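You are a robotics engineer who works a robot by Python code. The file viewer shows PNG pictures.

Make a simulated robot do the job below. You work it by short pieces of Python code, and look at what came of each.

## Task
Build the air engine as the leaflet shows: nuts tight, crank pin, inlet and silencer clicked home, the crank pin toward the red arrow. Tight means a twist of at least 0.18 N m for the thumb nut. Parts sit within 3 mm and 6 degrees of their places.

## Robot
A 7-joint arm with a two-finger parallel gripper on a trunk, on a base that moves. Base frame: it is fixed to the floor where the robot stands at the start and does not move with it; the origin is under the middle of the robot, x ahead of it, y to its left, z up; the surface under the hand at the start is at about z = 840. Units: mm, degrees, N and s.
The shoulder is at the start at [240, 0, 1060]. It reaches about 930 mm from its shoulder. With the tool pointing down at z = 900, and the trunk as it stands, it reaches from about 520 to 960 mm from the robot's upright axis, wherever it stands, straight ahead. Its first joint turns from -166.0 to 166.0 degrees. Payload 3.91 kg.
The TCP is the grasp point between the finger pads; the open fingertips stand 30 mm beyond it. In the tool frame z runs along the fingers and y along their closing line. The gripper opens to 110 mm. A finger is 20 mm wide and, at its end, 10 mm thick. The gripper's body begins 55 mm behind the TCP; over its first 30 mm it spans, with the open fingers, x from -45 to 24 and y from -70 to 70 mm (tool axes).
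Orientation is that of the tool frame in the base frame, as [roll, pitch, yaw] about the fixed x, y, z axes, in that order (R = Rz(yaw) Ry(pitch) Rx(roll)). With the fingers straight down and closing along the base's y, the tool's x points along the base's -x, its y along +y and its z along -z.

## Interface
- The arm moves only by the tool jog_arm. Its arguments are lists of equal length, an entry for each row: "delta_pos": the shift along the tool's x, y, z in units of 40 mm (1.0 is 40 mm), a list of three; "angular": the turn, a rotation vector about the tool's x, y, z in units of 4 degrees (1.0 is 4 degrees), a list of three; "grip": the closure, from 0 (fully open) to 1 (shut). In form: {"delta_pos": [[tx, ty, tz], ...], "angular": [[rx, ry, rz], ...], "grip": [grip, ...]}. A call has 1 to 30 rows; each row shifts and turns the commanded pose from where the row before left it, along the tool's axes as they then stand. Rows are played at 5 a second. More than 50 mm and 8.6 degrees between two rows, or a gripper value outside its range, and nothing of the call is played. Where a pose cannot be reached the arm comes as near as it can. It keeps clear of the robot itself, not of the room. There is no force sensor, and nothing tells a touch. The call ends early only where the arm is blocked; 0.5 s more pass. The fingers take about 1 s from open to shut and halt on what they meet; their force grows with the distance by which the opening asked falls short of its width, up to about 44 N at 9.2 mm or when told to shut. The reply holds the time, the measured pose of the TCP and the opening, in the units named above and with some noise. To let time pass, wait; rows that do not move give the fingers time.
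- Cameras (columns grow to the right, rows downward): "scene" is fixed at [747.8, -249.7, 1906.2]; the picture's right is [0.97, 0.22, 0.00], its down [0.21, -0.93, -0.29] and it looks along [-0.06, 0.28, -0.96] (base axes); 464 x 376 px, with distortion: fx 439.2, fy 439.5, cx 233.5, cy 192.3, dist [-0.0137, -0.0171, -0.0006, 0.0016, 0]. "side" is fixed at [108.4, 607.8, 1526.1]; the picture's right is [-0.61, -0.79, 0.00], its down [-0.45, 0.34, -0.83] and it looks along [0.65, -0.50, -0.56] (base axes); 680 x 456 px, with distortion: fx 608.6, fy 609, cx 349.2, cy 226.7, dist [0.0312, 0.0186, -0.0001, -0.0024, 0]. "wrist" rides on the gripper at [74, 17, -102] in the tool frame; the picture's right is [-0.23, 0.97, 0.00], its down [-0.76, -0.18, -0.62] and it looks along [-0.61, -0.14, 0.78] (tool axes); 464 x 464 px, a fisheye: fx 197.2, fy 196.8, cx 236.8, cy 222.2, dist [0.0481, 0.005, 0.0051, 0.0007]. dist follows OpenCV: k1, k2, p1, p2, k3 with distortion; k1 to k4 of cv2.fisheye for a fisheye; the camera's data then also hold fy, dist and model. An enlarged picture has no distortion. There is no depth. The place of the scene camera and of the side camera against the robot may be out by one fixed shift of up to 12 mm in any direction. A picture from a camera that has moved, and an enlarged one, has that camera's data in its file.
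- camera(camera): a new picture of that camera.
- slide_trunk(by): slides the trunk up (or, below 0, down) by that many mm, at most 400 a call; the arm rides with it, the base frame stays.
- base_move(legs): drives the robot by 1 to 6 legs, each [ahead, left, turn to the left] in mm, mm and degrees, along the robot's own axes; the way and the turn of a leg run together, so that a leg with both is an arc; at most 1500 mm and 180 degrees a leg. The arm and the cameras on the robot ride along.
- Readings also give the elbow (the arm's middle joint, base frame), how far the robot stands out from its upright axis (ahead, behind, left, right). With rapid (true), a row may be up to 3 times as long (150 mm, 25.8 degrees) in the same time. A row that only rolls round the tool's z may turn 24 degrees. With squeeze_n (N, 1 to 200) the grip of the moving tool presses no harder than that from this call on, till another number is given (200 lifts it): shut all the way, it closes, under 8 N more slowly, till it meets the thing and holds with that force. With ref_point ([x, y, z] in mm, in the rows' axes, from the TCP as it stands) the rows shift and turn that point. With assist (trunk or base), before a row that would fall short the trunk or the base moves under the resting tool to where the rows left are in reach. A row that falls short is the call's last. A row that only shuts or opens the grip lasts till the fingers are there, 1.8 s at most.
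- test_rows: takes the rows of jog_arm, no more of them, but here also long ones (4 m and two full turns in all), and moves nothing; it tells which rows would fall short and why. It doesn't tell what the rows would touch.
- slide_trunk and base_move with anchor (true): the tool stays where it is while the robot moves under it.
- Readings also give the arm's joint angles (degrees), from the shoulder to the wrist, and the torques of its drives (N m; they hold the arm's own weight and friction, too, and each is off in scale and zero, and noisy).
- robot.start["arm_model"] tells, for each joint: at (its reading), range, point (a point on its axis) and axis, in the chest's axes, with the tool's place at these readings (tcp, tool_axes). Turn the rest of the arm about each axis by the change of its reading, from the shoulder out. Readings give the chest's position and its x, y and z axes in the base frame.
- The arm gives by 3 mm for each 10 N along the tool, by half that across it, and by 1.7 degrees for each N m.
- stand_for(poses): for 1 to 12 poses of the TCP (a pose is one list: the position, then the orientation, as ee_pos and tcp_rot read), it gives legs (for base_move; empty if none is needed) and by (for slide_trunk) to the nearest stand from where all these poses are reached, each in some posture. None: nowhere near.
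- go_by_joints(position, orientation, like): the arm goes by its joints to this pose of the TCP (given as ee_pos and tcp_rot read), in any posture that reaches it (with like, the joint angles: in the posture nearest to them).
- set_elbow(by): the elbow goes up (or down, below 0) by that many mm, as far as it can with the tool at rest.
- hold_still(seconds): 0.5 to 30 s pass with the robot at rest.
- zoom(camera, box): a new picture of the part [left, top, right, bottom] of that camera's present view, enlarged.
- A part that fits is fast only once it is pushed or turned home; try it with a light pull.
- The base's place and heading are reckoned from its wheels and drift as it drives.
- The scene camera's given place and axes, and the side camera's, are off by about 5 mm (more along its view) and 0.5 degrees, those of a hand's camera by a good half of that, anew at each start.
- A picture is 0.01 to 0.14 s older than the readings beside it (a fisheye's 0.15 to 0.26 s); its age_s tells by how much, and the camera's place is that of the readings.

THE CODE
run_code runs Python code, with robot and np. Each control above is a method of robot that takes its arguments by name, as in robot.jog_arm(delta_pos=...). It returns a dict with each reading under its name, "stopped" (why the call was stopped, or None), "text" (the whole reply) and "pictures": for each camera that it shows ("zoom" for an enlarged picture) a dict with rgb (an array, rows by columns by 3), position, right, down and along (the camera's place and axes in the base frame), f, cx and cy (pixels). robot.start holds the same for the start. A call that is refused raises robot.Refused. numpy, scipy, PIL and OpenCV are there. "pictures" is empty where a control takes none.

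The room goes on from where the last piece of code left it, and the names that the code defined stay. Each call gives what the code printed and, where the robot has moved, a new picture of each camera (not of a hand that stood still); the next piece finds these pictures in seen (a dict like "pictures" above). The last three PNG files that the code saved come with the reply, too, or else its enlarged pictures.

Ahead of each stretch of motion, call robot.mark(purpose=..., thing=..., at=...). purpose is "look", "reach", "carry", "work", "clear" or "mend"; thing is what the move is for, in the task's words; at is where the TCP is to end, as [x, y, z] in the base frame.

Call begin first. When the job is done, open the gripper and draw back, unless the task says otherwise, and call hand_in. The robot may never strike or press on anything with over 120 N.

Request:
begin()

```text
The code runs in /workdir/runs/start0.
time_s: 0.0
ee_pos: [467.4, 115.2, 1191.1]
tcp_rot: [180.0, 0.0, 180.0]
finger_gap: 110.1
joint angles: [47.1, 116.1, -42.2, 120.0, -40.2, 110.9, -85.7]
joint torques: [0.08, 12.7, 5.97, -2.59, -0.14, 0.11, -0.07]
elbow: [469.8, -212.1, 1243.0]
trunk travel left (down, up): [-575.0, 107.0]
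robot x, y, heading: [2.2, 0.4, -0.0]
stands out: [545.0, 340.0, 340.0, 340.0]
chest position: [140.1, 1.0, 1058.5]
chest axes: [[1.0, 0.0, 0.0], [0.0, 1.0, 0.0], [0.0, 0.0, 1.0]]
at 0 s; pictures: scene, wrist, side
```

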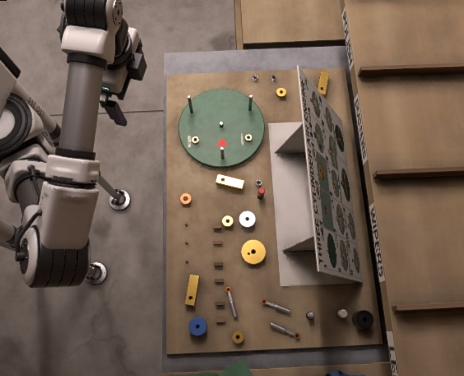

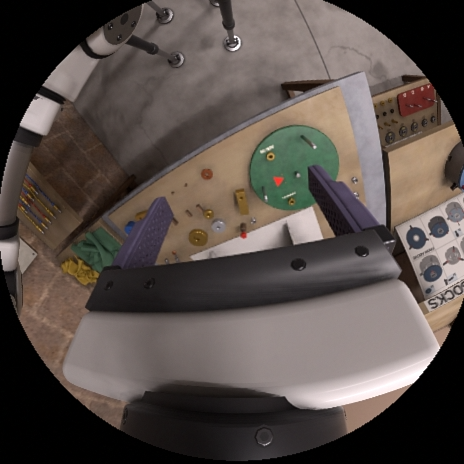

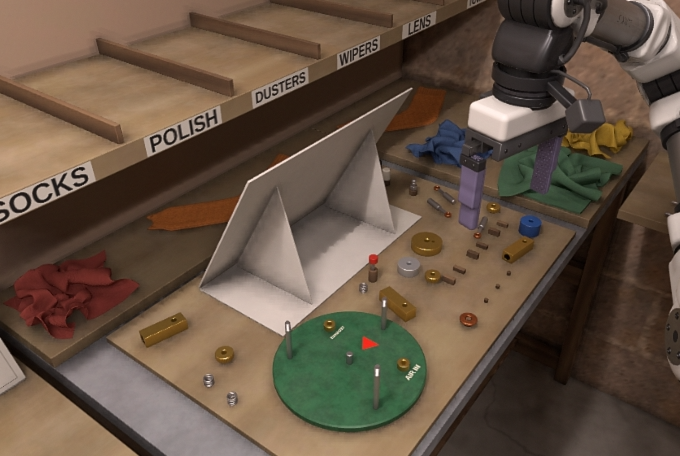

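```python
import cv2, json
from PIL import Image
print({k:v for k,v in robot.start.items() if k not in('pictures','text')})
for k,p in robot.start['pictures'].items(): print(k,{a:b for a,b in p.items() if a!='rgb'})
def Z(cam,box,name=None):
    r=robot.zoom(camera=cam,box=box); p=r['pictures']['zoom']
    if name: Image.fromarray(p['rgb']).save(name+'.png')
    return p
z1=Z('scene',[280,55,380,295],'z1'); print({a:b for a,b in z1.items() if a!='rgb'}, z1['rgb'].shape)
z2=Z('scene',[165,60,305,200],'z2')
z3=Z('scene',[165,190,330,355],'z3')
```

```text
{'stopped': None, 'time_s': 0.0, 'ee_pos': [467.4, 115.2, 1191.1], 'tcp_rot': [180.0, 0.0, 180.0], 'finger_gap': 110.1, 'joint angles': [47.1, 116.1, -42.2, 120.0, -40.2, 110.9, -85.7], 'joint torques': [0.08, 12.7, 5.97, -2.59, -0.14, 0.11, -0.07], 'elbow': [469.8, -212.1, 1243.0], 'trunk travel left (down, up)': [-575.0, 107.0], 'robot x, y, heading': [2.2, 0.4, -0.0], 'stands out': [545.0, 340.0, 340.0, 340.0], 'chest position': [140.1, 1.0, 1058.5], 'chest axes': [[1.0, 0.0, 0.0], [0.0, 1.0, 0.0], [0.0, 0.0, 1.0]], 'arm_model': {'at': [47.11, 116.12, -42.23, 119.97, -40.25, 110.86, -85.66], 'range': [[-164.0, 164.0], [-66.0, 124.0], [-147.0, 147.0], [2.0, 147.0], [-164.0, 164.0], [-115.0, 115.0], [-172.0, 172.0]], 'point': [[100.0, 0.0, 100.0], [100.0, 0.0, 0.0], [166.0, -71.0, 47.5], [329.5, -212.3, 181.9], [344.8, -112.8, 248.1], [327.5, 115.3, 335.3], [327.5, 115.3, 265.3]], 'axis': [[0.0, 0.0, -1.0], [-0.7326, -0.6806, 0.0], [0.6111, -0.6579, 0.4402], [-0.7439, -0.2873, 0.6034], [-0.0709, 0.9317, 0.3562], [-0.9971, -0.0757, -0.0004], [0.0003, 0.0001, -1.0]], 'slides': [False, False, False, False, False, False, False], 'tcp': [327.5, 115.3, 130.3], 'tool_axes': [[-1.0, 0.0, -0.0003], [0.0, 1.0, 0.0001], [0.0003, 0.0001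, -1.0]]}}
scene {'position': array([ 747.8, -249.7, 1906.2]), 'right': array([0.9748, 0.2232, 0.    ]), 'down': array([ 0.2137, -0.9329, -0.2898]), 'along': array([-0.0647,  0.2825, -0.9571]), 'f': 439.2, 'cx': 233.5, 'cy': 192.3, 'fy': 439.5, 'dist': array([-0.0137, -0.0171, -0.0006,  0.0016,  0.    ]), 'model': 'radial', 'age_s': 0.097}
wrist {'position': array([ 392.9,  131.5, 1292.1]), 'right': array([2.269e-01, 9.739e-01, 4.000e-04]), 'down': array([ 0.7612, -0.1776,  0.6238]), 'along': array([ 0.6076, -0.1413, -0.7817]), 'f': 197.2, 'cx': 236.8, 'cy': 222.2, 'fy': 196.8, 'dist': array([0.0481, 0.005 , 0.0051, 0.0007]), 'model': 'fisheye', 'age_s': 0.241}
side {'position': array([ 108.4,  607.8, 1526.1]), 'right': array([-0.6104, -0.7921,  0.    ]), 'down': array([-0.4468,  0.3443, -0.8257]), 'along': array([ 0.6541, -0.504 , -0.5641]), 'f': 608.6, 'cx': 349.2, 'cy': 226.7, 'fy': 609.0, 'dist': array([ 0.0312,  0.0186, -0.0001, -0.0024,  0.    ]), 'model': 'radial', 'age_s': 0.12}
{'position': array([ 747.8, -249.7, 1906.2]), 'right': array([0.9748, 0.2232, 0.    ]), 'down': array([ 0.2137, -0.9329, -0.2898]), 'along': array([-0.0647,  0.2825, -0.9571]), 'f': 694.8, 'cx': 88.9, 'cy': 217.3, 'age_s': 0.097} (380, 464, 3)
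at 0 s; pictures: z1.png, z2.png, z3.png
```

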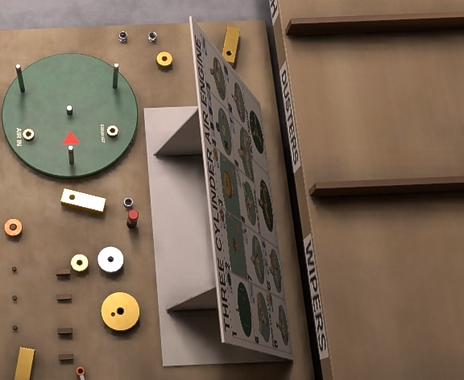

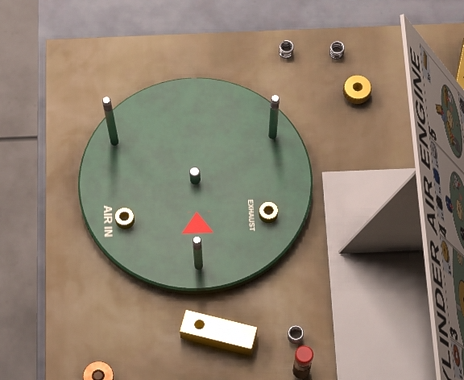

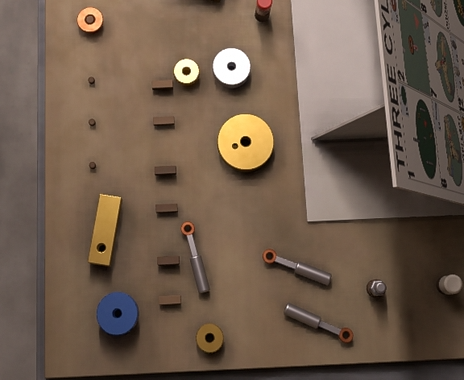

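```python
def ray(p,u,v):
    d=p['right']*(u-p['cx'])/p['f']+p['down']*(v-p['cy'])/p.get('fy',p['f'])+p['along']
    return d/np.linalg.norm(d)
def proj(p,P):
    P=np.asarray(P,float); d=P-p['position']
    x=d@p['right'];y=d@p['down'];z=d@p['along']
    if p.get('model')=='fisheye':
        r=np.hypot(x,y); th=np.arctan2(r,z); k=p['dist']
        td=th*(1+k[0]*th**2+k[1]*th**4+k[2]*th**6+k[3]*th**8)
        s=td/np.maximum(r,1e-9)
        return np.stack([p['cx']+p['f']*x*s,p['cy']+p['fy']*y*s],-1)
    x=x/z;y=y/z
    if p.get('model')=='radial':
        k1,k2,p1,p2,k3=p['dist']; r2=x*x+y*y; s=1+k1*r2+k2*r2**2+k3*r2**3
        x,y=x*s+2*p1*x*y+p2*(r2+2*x*x), y*s+p1*(r2+2*y*y)+2*p2*x*y
    return np.stack([p['cx']+p['f']*x,p['cy']+p.get('fy',p['f'])*y],-1)
la=Z('scene',[298,215,375,280],'la')
lb=Z('scene',[290,160,367,225],'lb')
lc=Z('scene',[285,100,362,165],'lc')
print({a:b for a,b in la.items() if a!='rgb'}, la['rgb'].shape)
```

```text
{'position': array([ 747.8, -249.7, 1906.2]), 'right': array([0.9748, 0.2232, 0.    ]), 'down': array([ 0.2137, -0.9329, -0.2898]), 'along': array([-0.0647,  0.2825, -0.9571]), 'f': 2564.8, 'cx': -369.9, 'cy': -132.8, 'age_s': 0.097} (380, 464, 3)
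at 0 s; pictures: la.png, lb.png, lc.png
```

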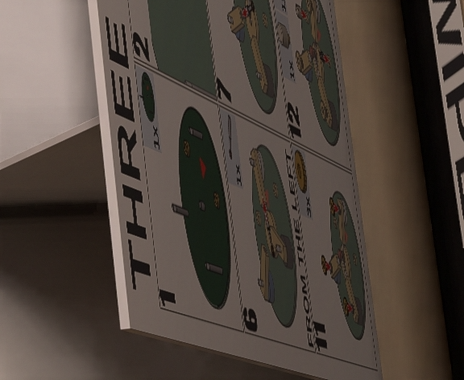

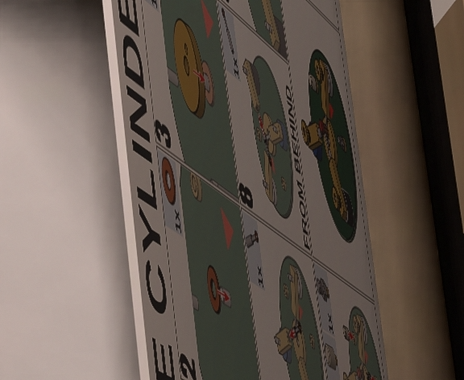

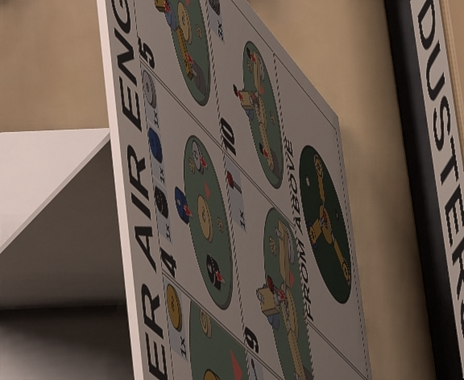

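```python
ld=Z('scene',[305,235,382,300],'ld')
le=Z('scene',[280,55,357,135],'le')
lf=Z('side',[180,70,440,330],'lf')
```

```text
at 0 s; pictures: ld.png, le.png, lf.png
```

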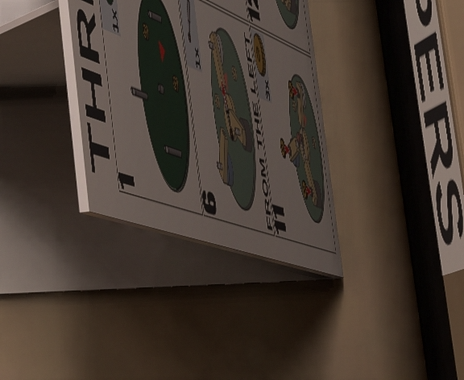

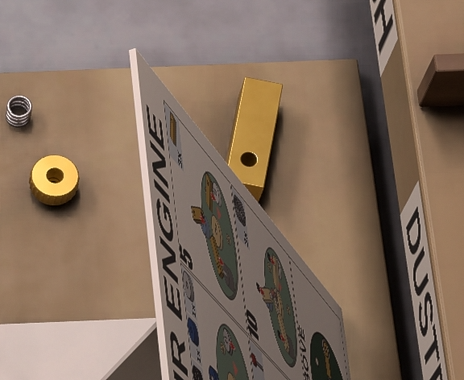

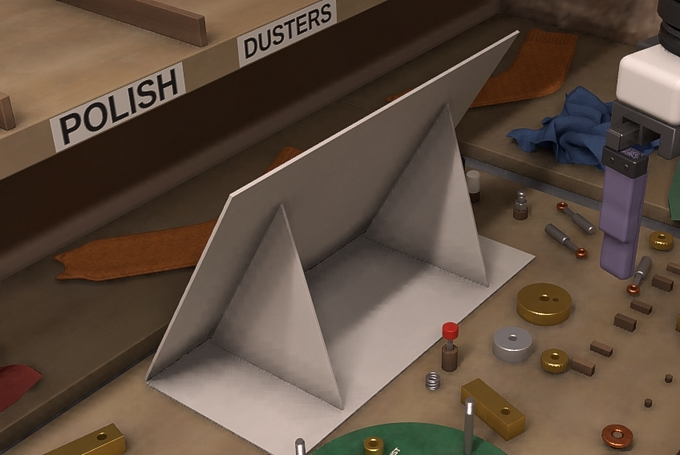

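```python
def tri(*obs):
    A=np.zeros((3,3));b=np.zeros(3)
    for p,u,v in obs:
        d=ray(p,u,v);M=np.eye(3)-np.outer(d,d);A+=M;b+=M@p['position']
    X=np.linalg.solve(A,b)
    res=[np.linalg.norm(np.cross(X-p['position'],ray(p,u,v))) for p,u,v in obs]
    return X.round(1),np.round(res,1)
def onz(p,u,v,z):
    d=ray(p,u,v);return p['position']+d*(z-p['position'][2])/d[2]
print(tri((ld,89,211),(lf,515,31)))
print(tri((le,134,48),(lf,230,194)))
print(tri((le,343,308),(lf,146,380)))
print(onz(ld,342,277,845),onz(le,343,308,845))
TL=onz(ld,89,211,1065);TR=onz(le,134,48,1065)
print(TL,TR)
```

```text
(array([ 877.1, -124.6, 1109.7]), array([0.2, 0.2]))
(array([ 761.4,  280.6, 1112.4]), array([2.1, 2.1]))
(array([909.5, 319.7, 847.9]), array([3.1, 3.1]))
[1024.89830647  -86.48181454  845.        ] [912.02806845 324.00669437 845.        ]
[ 884.2326013  -117.70147137 1065.        ] [ 763.55589778  314.4154175  1065.        ]
at 0 s; pictures: none, as the robot has not moved
```

```python
TL=onz(ld,89,211,1110);TR=onz(le,134,48,1110);BL=onz(ld,342,277,846);BR=onz(le,343,308,846)
W=np.linalg.norm(TR-TL);H=np.linalg.norm(BL-TL);print(W,H,np.linalg.norm(BR-BL),np.linalg.norm(BR-TR))
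tiles=[]
for y0 in range(55,250,20):
  for k in range(2):
    tiles.append(robot.zoom(camera='scene',box=[292+k*2+(y0-55)*0.03,y0+k*3,292+k*2+72+(y0-55)*0.03,y0+k*3+59])['pictures']['zoom'])
print(set(t['f'] for t in tiles))
def rect(u0,u1,v0,v1,s):
    uu,vv=np.meshgrid(np.arange(u0,u1,1/s)/W,np.arange(v0,v1,1/s)/H)
    P=(TL*((1-uu)*(1-vv))[...,None]+TR*(uu*(1-vv))[...,None]+BL*((1-uu)*vv)[...,None]+BR*(uu*vv)[...,None])
    acc=np.zeros(uu.shape+(3,));w=np.zeros(uu.shape)
    for t in tiles:
        q=proj(t,P).astype(np.float32);h_,w_=t['rgb'].shape[:2]
        m=np.clip(np.minimum(np.minimum(q[...,0],w_-1-q[...,0]),np.minimum(q[...,1],h_-1-q[...,1]))/30,0,1)
        im=cv2.remap(t['rgb'],q[...,0],q[...,1],cv2.INTER_CUBIC).astype(float)
        acc+=im*m[...,None];w+=m
    o=acc/np.maximum(w,1e-6)[...,None]
    return o
def save(name,o,g=1.0):
    Image.fromarray(np.clip(o*g,0,255).astype(np.uint8)).save(name+'.png')
o=rect(0,W,0,H,3.4);save('leaf',o,1.8)
```

```text
424.6505725400772 304.9030466513185 425.3223377459165 305.7509197579898
{2821.6, 2823.0, 2825.6, 2826.2, 2829.4}
at 0 s; pictures: leaf.png
```

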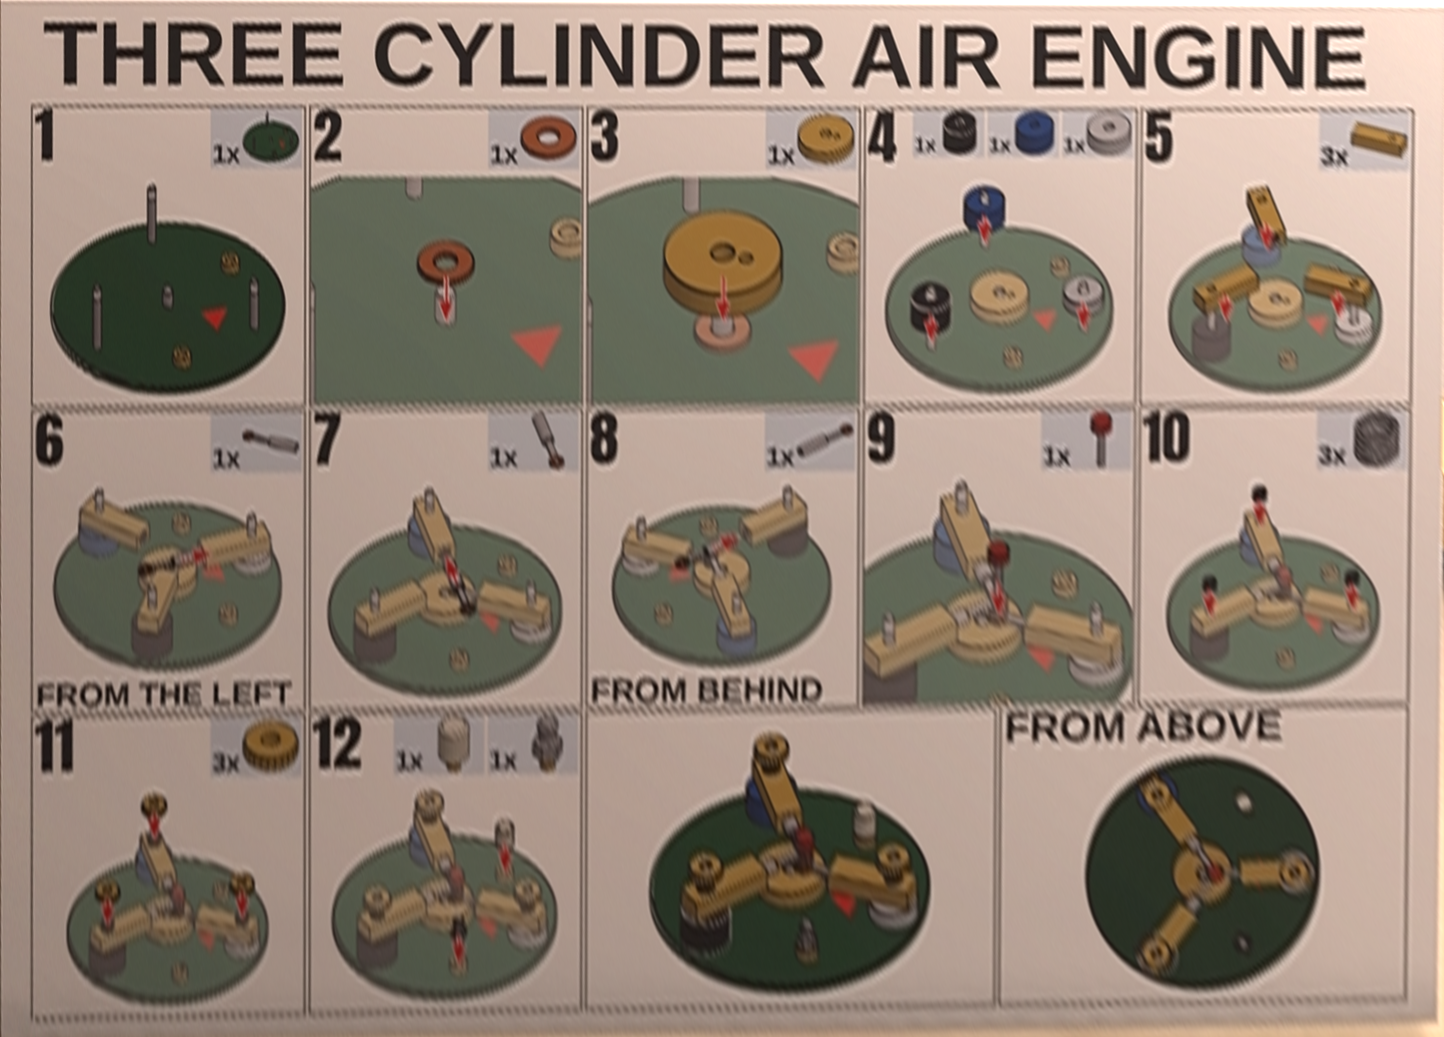

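```python
save('l1',rect(85,W,28,122,5.2),1.9)
save('l2',rect(5,340,118,212,5.2),1.9)
save('l3',rect(85,W,205,300,5.2),1.9)
```

```text
at 0 s; pictures: l1.png, l2.png, l3.png
```

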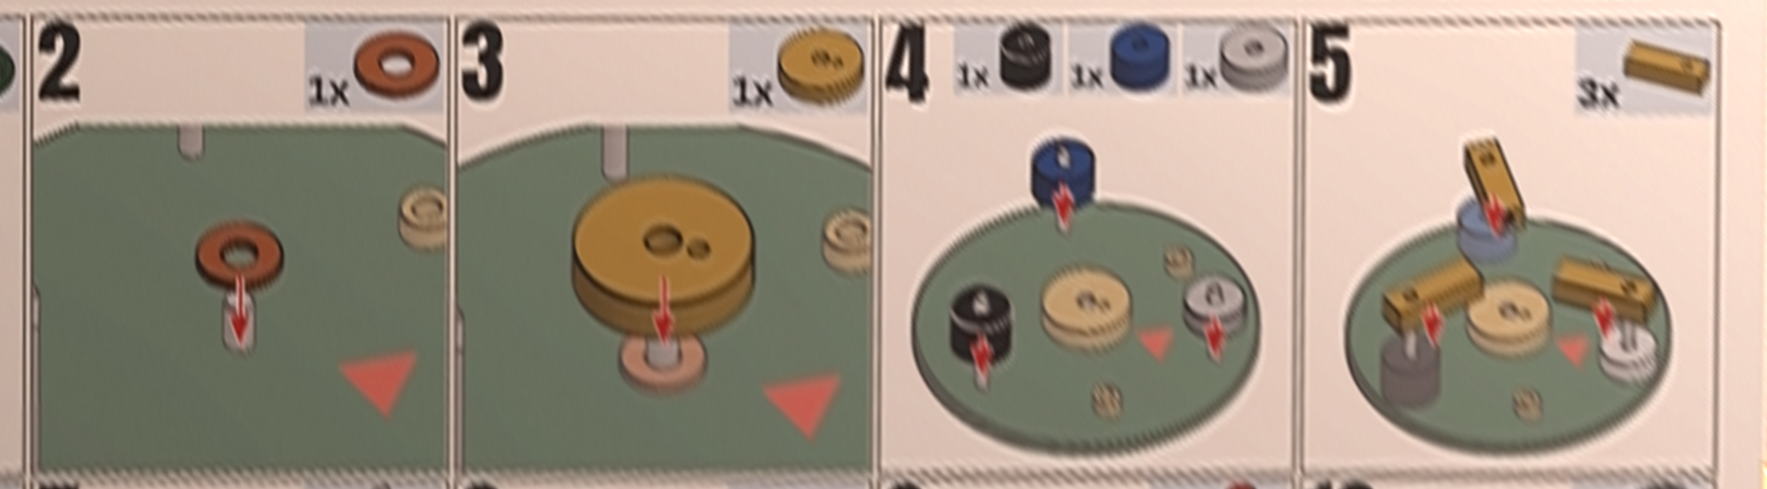

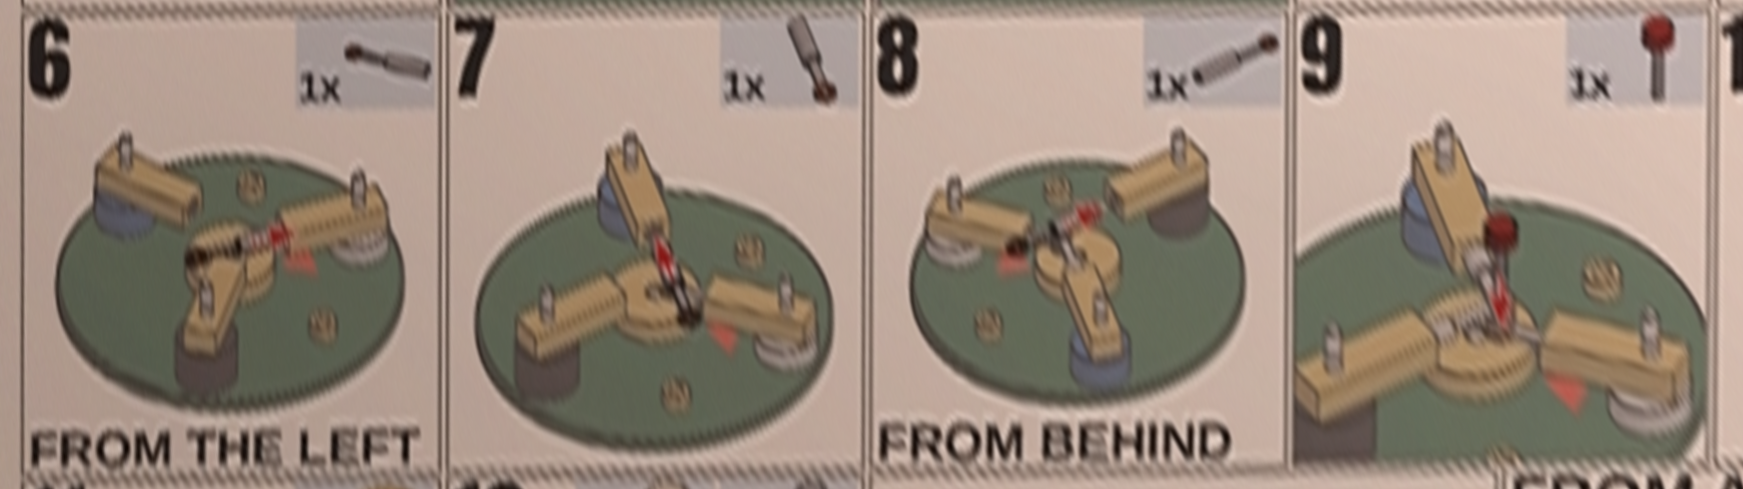

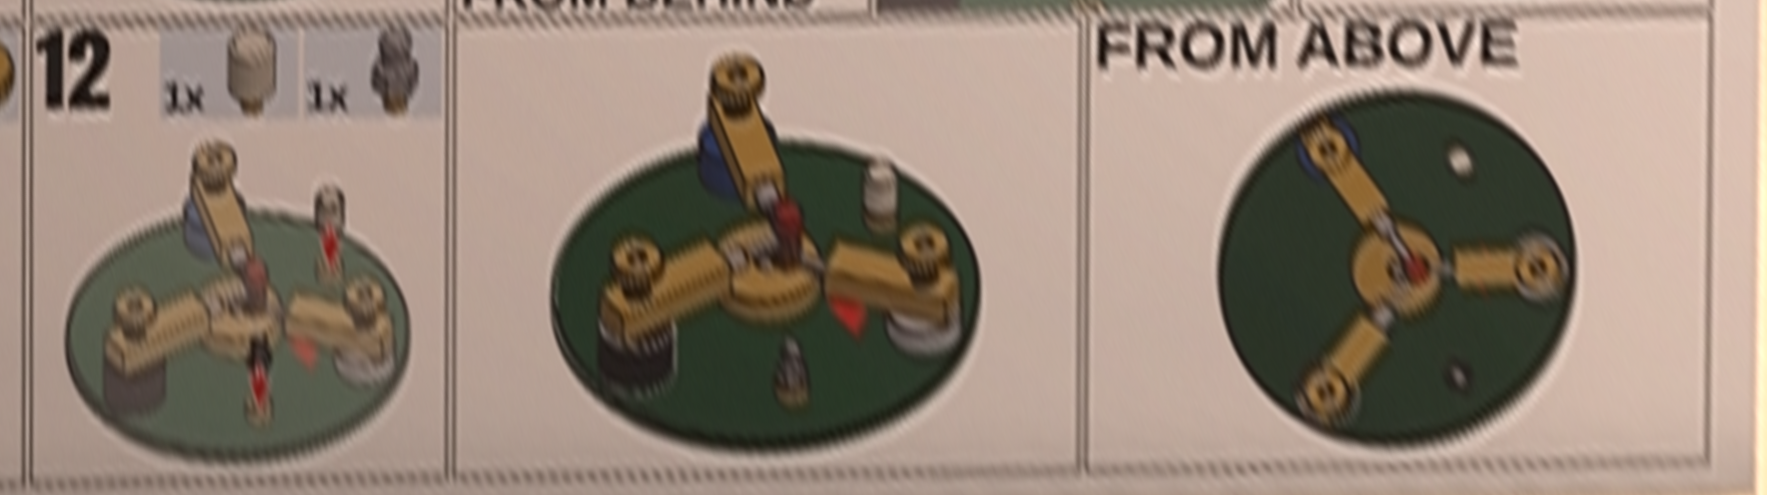

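```python
def ZA(cam,box,n=3,name=None,up=2,g=1.0):
    ps=[robot.zoom(camera=cam,box=[int(b) for b in box])['pictures']['zoom'] for i in range(n)]
    p=dict(ps[-1]); im=np.mean([q['rgb'].astype(np.float32) for q in ps],0)
    if up!=1:
        im=cv2.resize(im,None,fx=up,fy=up,interpolation=cv2.INTER_CUBIC)
        p['f']=p['f']*up; p['cx']=(p['cx']+0.5)*up-0.5; p['cy']=(p['cy']+0.5)*up-0.5
    p['rgb']=np.clip(im,0,255)
    if name: save(name,p['rgb'],g)
    return p
s1=ZA('side',[265,295,435,435],name='s1')
s2=ZA('side',[345,215,500,335],name='s2')
s3=ZA('side',[375,160,550,275],name='s3')
```

```text
at 0 s; pictures: s1.png, s2.png, s3.png
```

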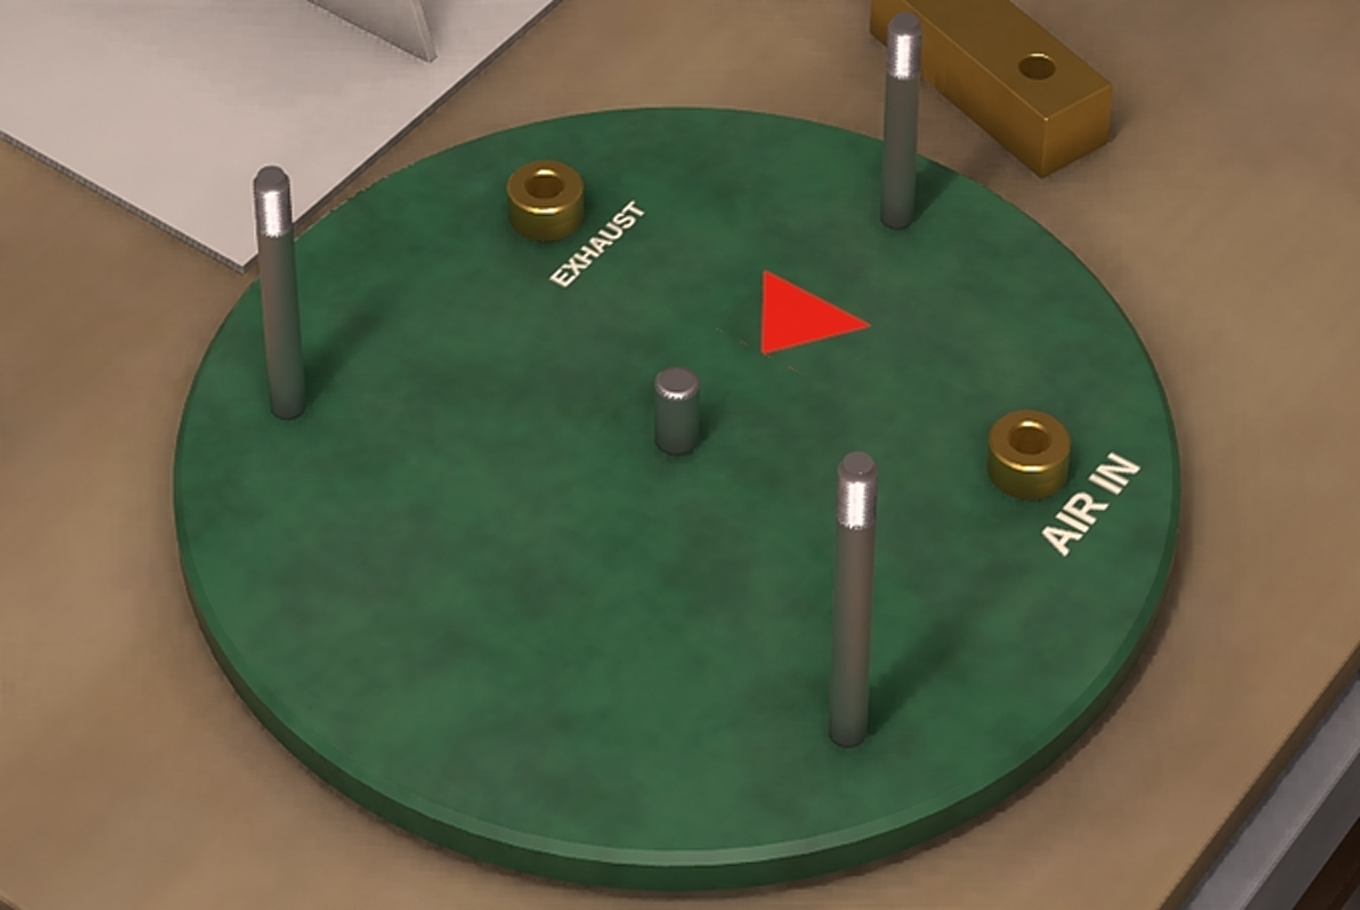

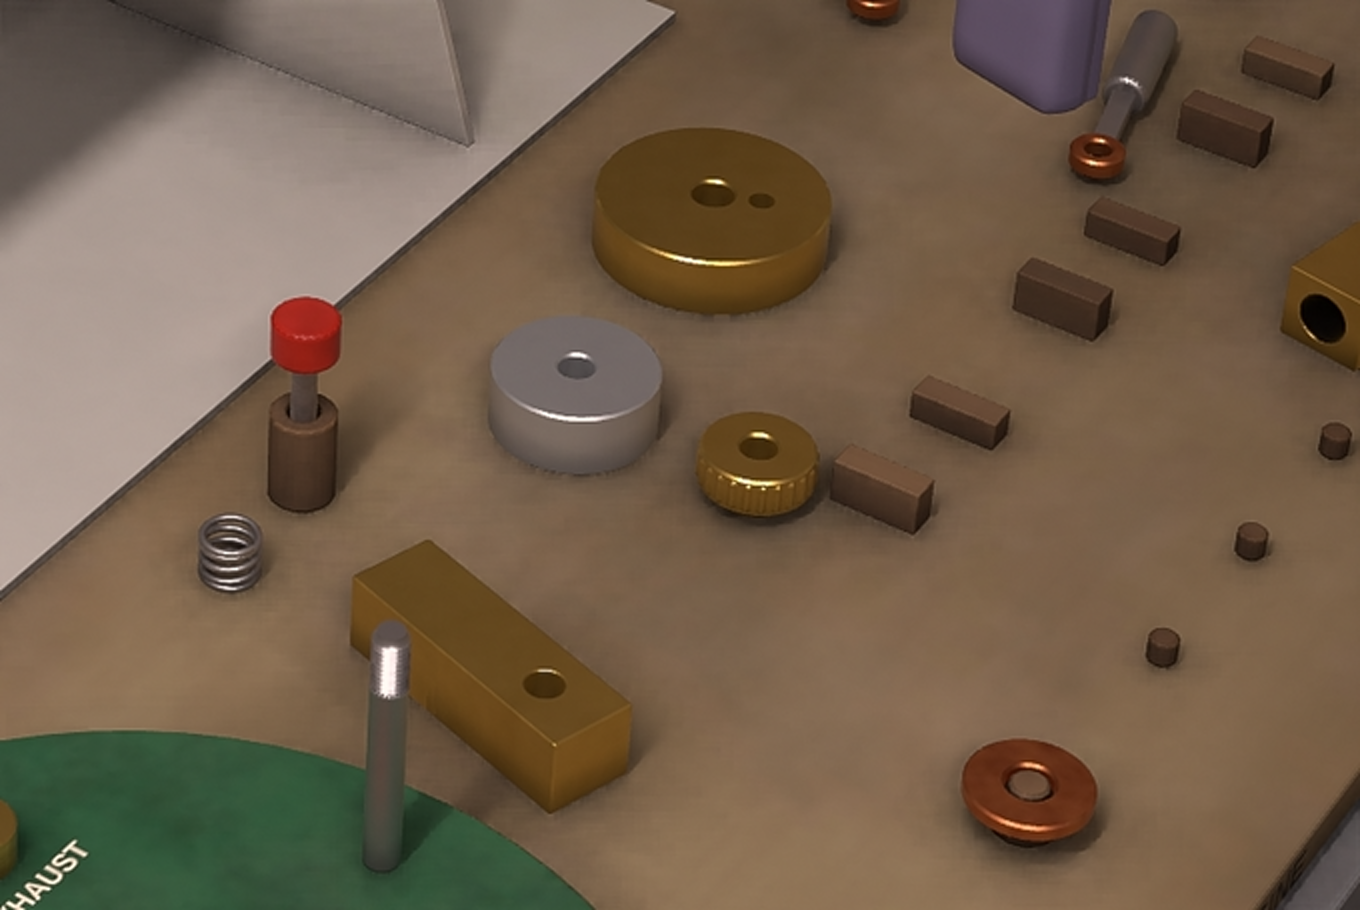

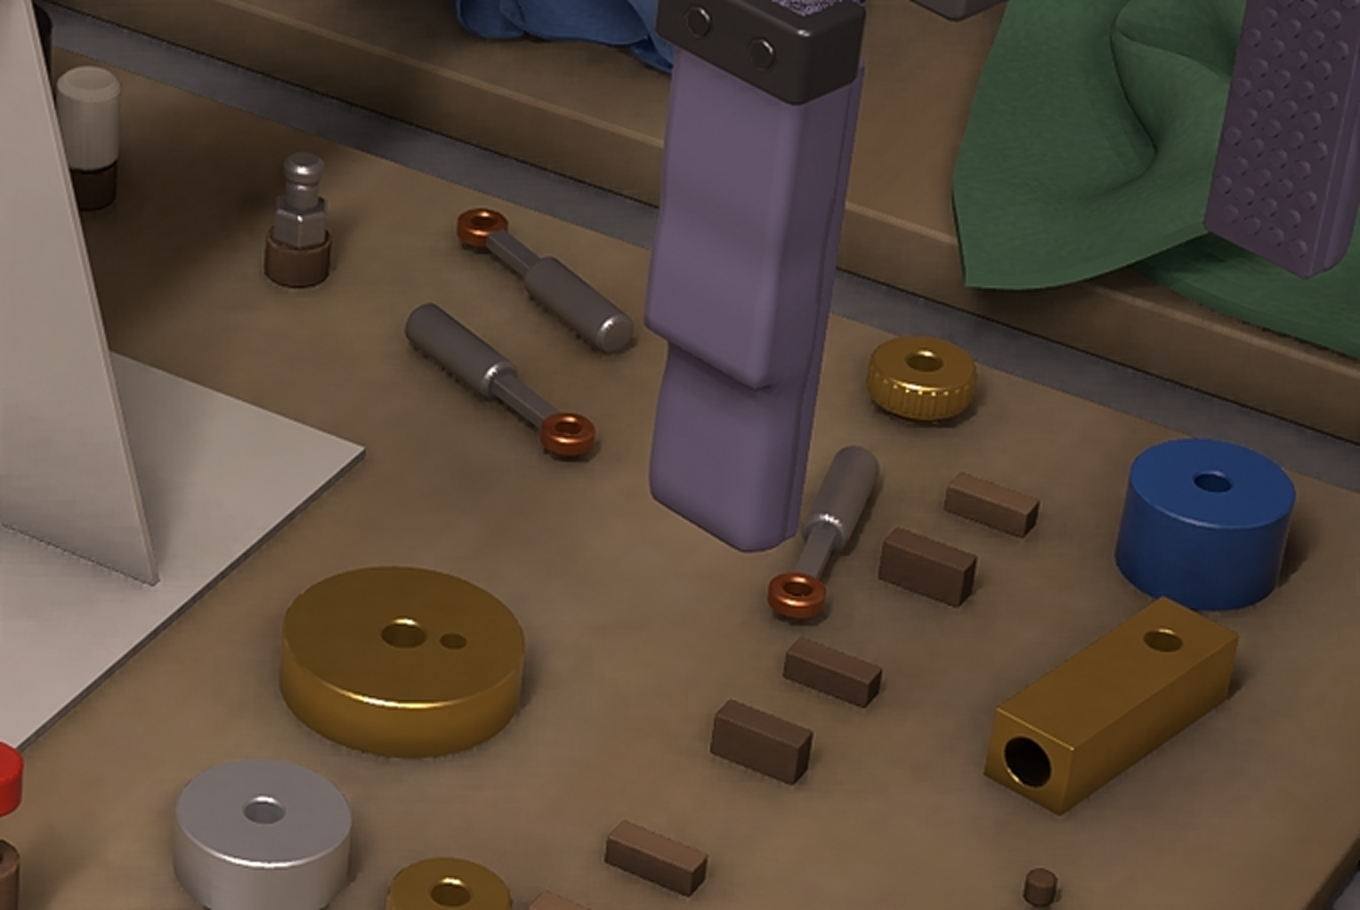

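```python
s4=ZA('side',[130,305,280,415],name='s4')
c1=ZA('scene',[172,80,272,172],name='c1',up=3)
c2=ZA('scene',[172,168,277,268],name='c2',up=3)
```

```text
at 0 s; pictures: s4.png, c1.png, c2.png
```

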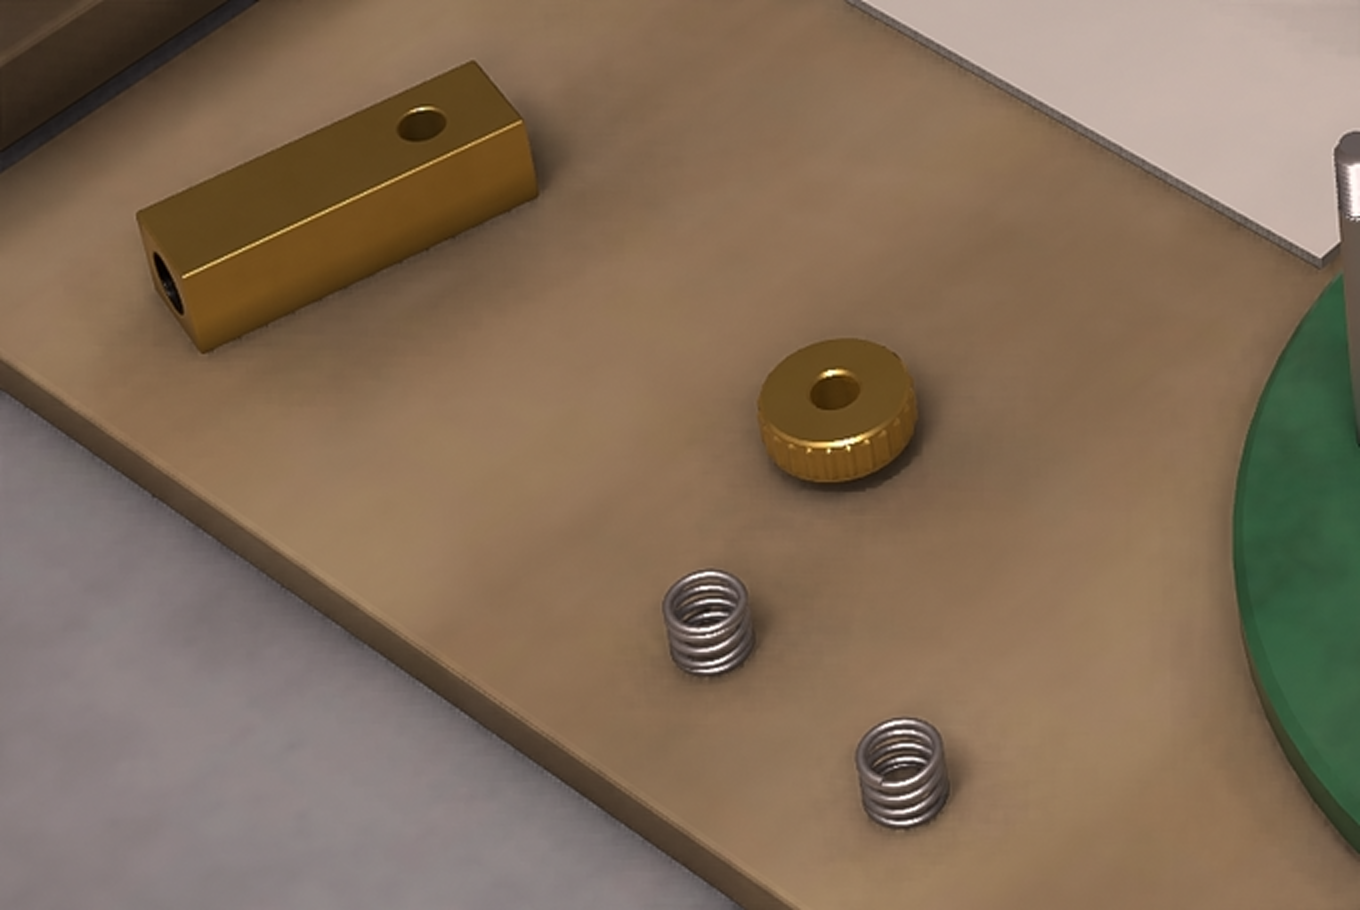

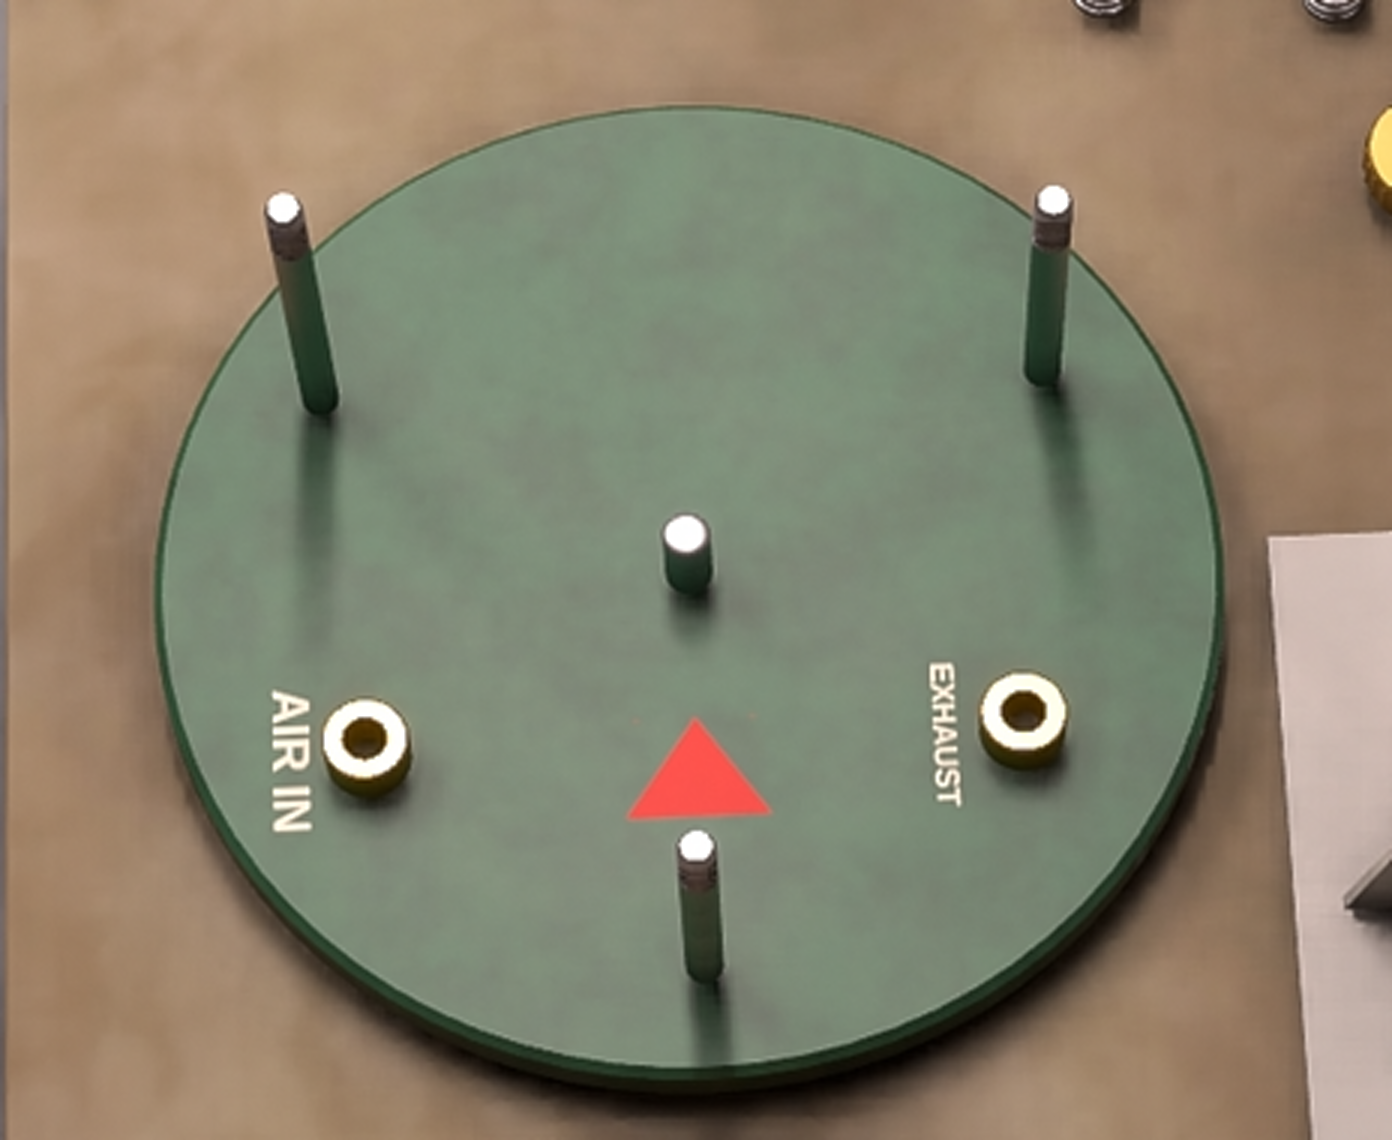

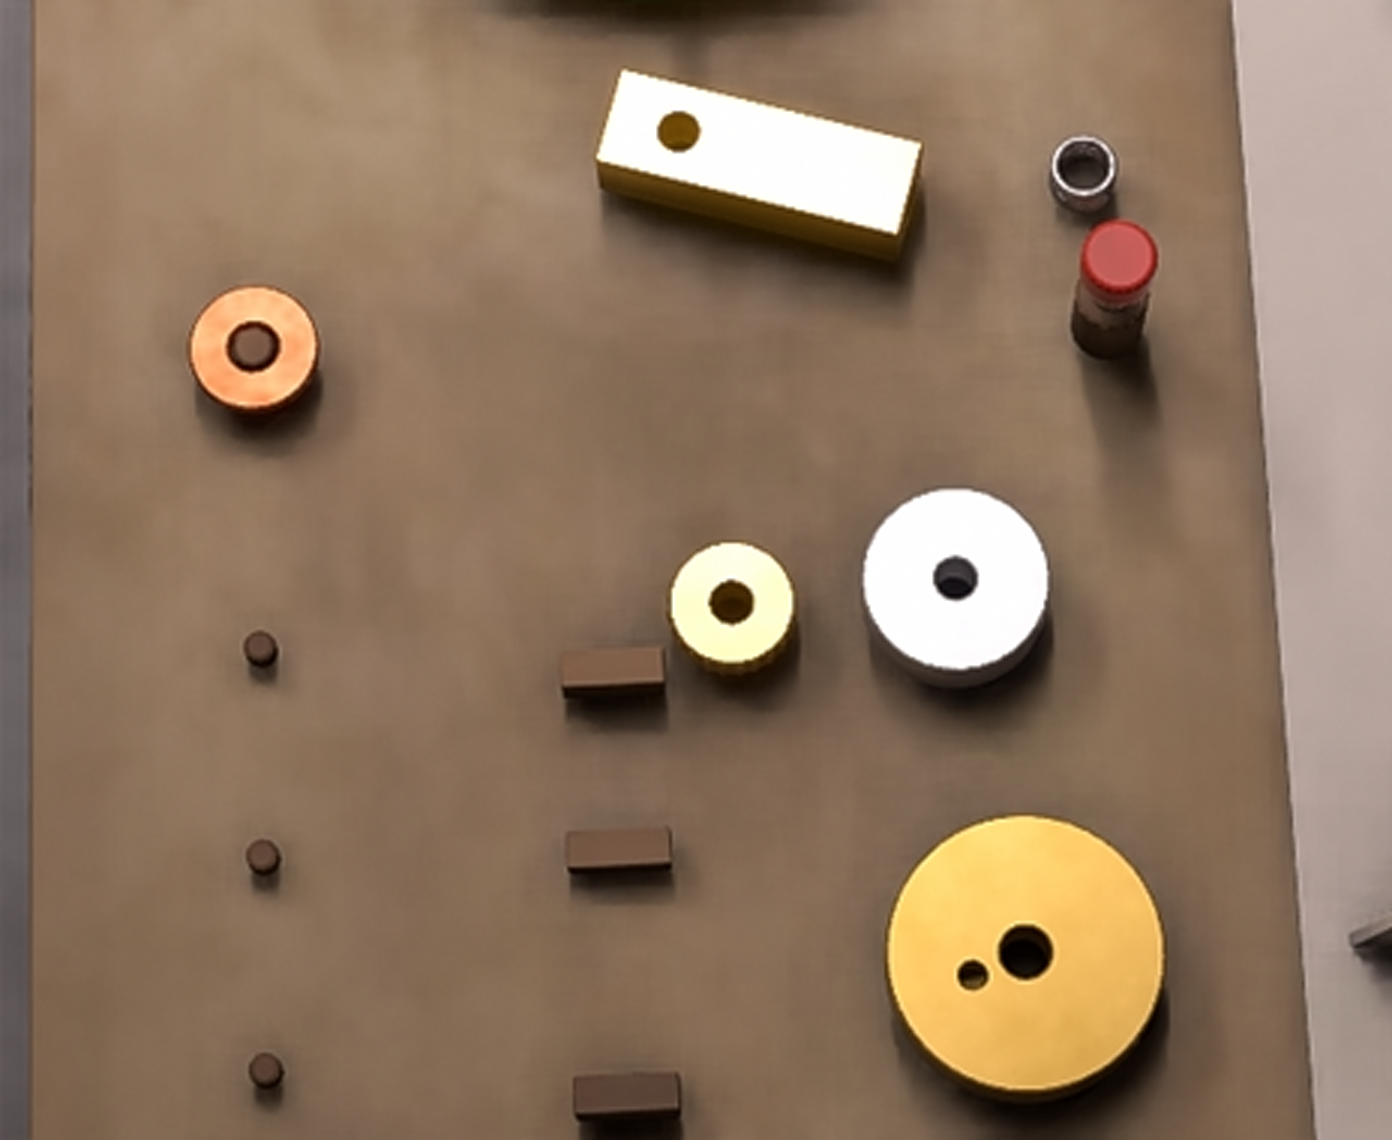

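```python
c3=ZA('scene',[175,268,275,350],name='c3',up=3)
c4=ZA('scene',[258,270,388,350],name='c4',up=3)
c5=ZA('scene',[243,55,343,115],name='c5',up=3)
```

```text
at 0 s; pictures: c3.png, c4.png, c5.png
```

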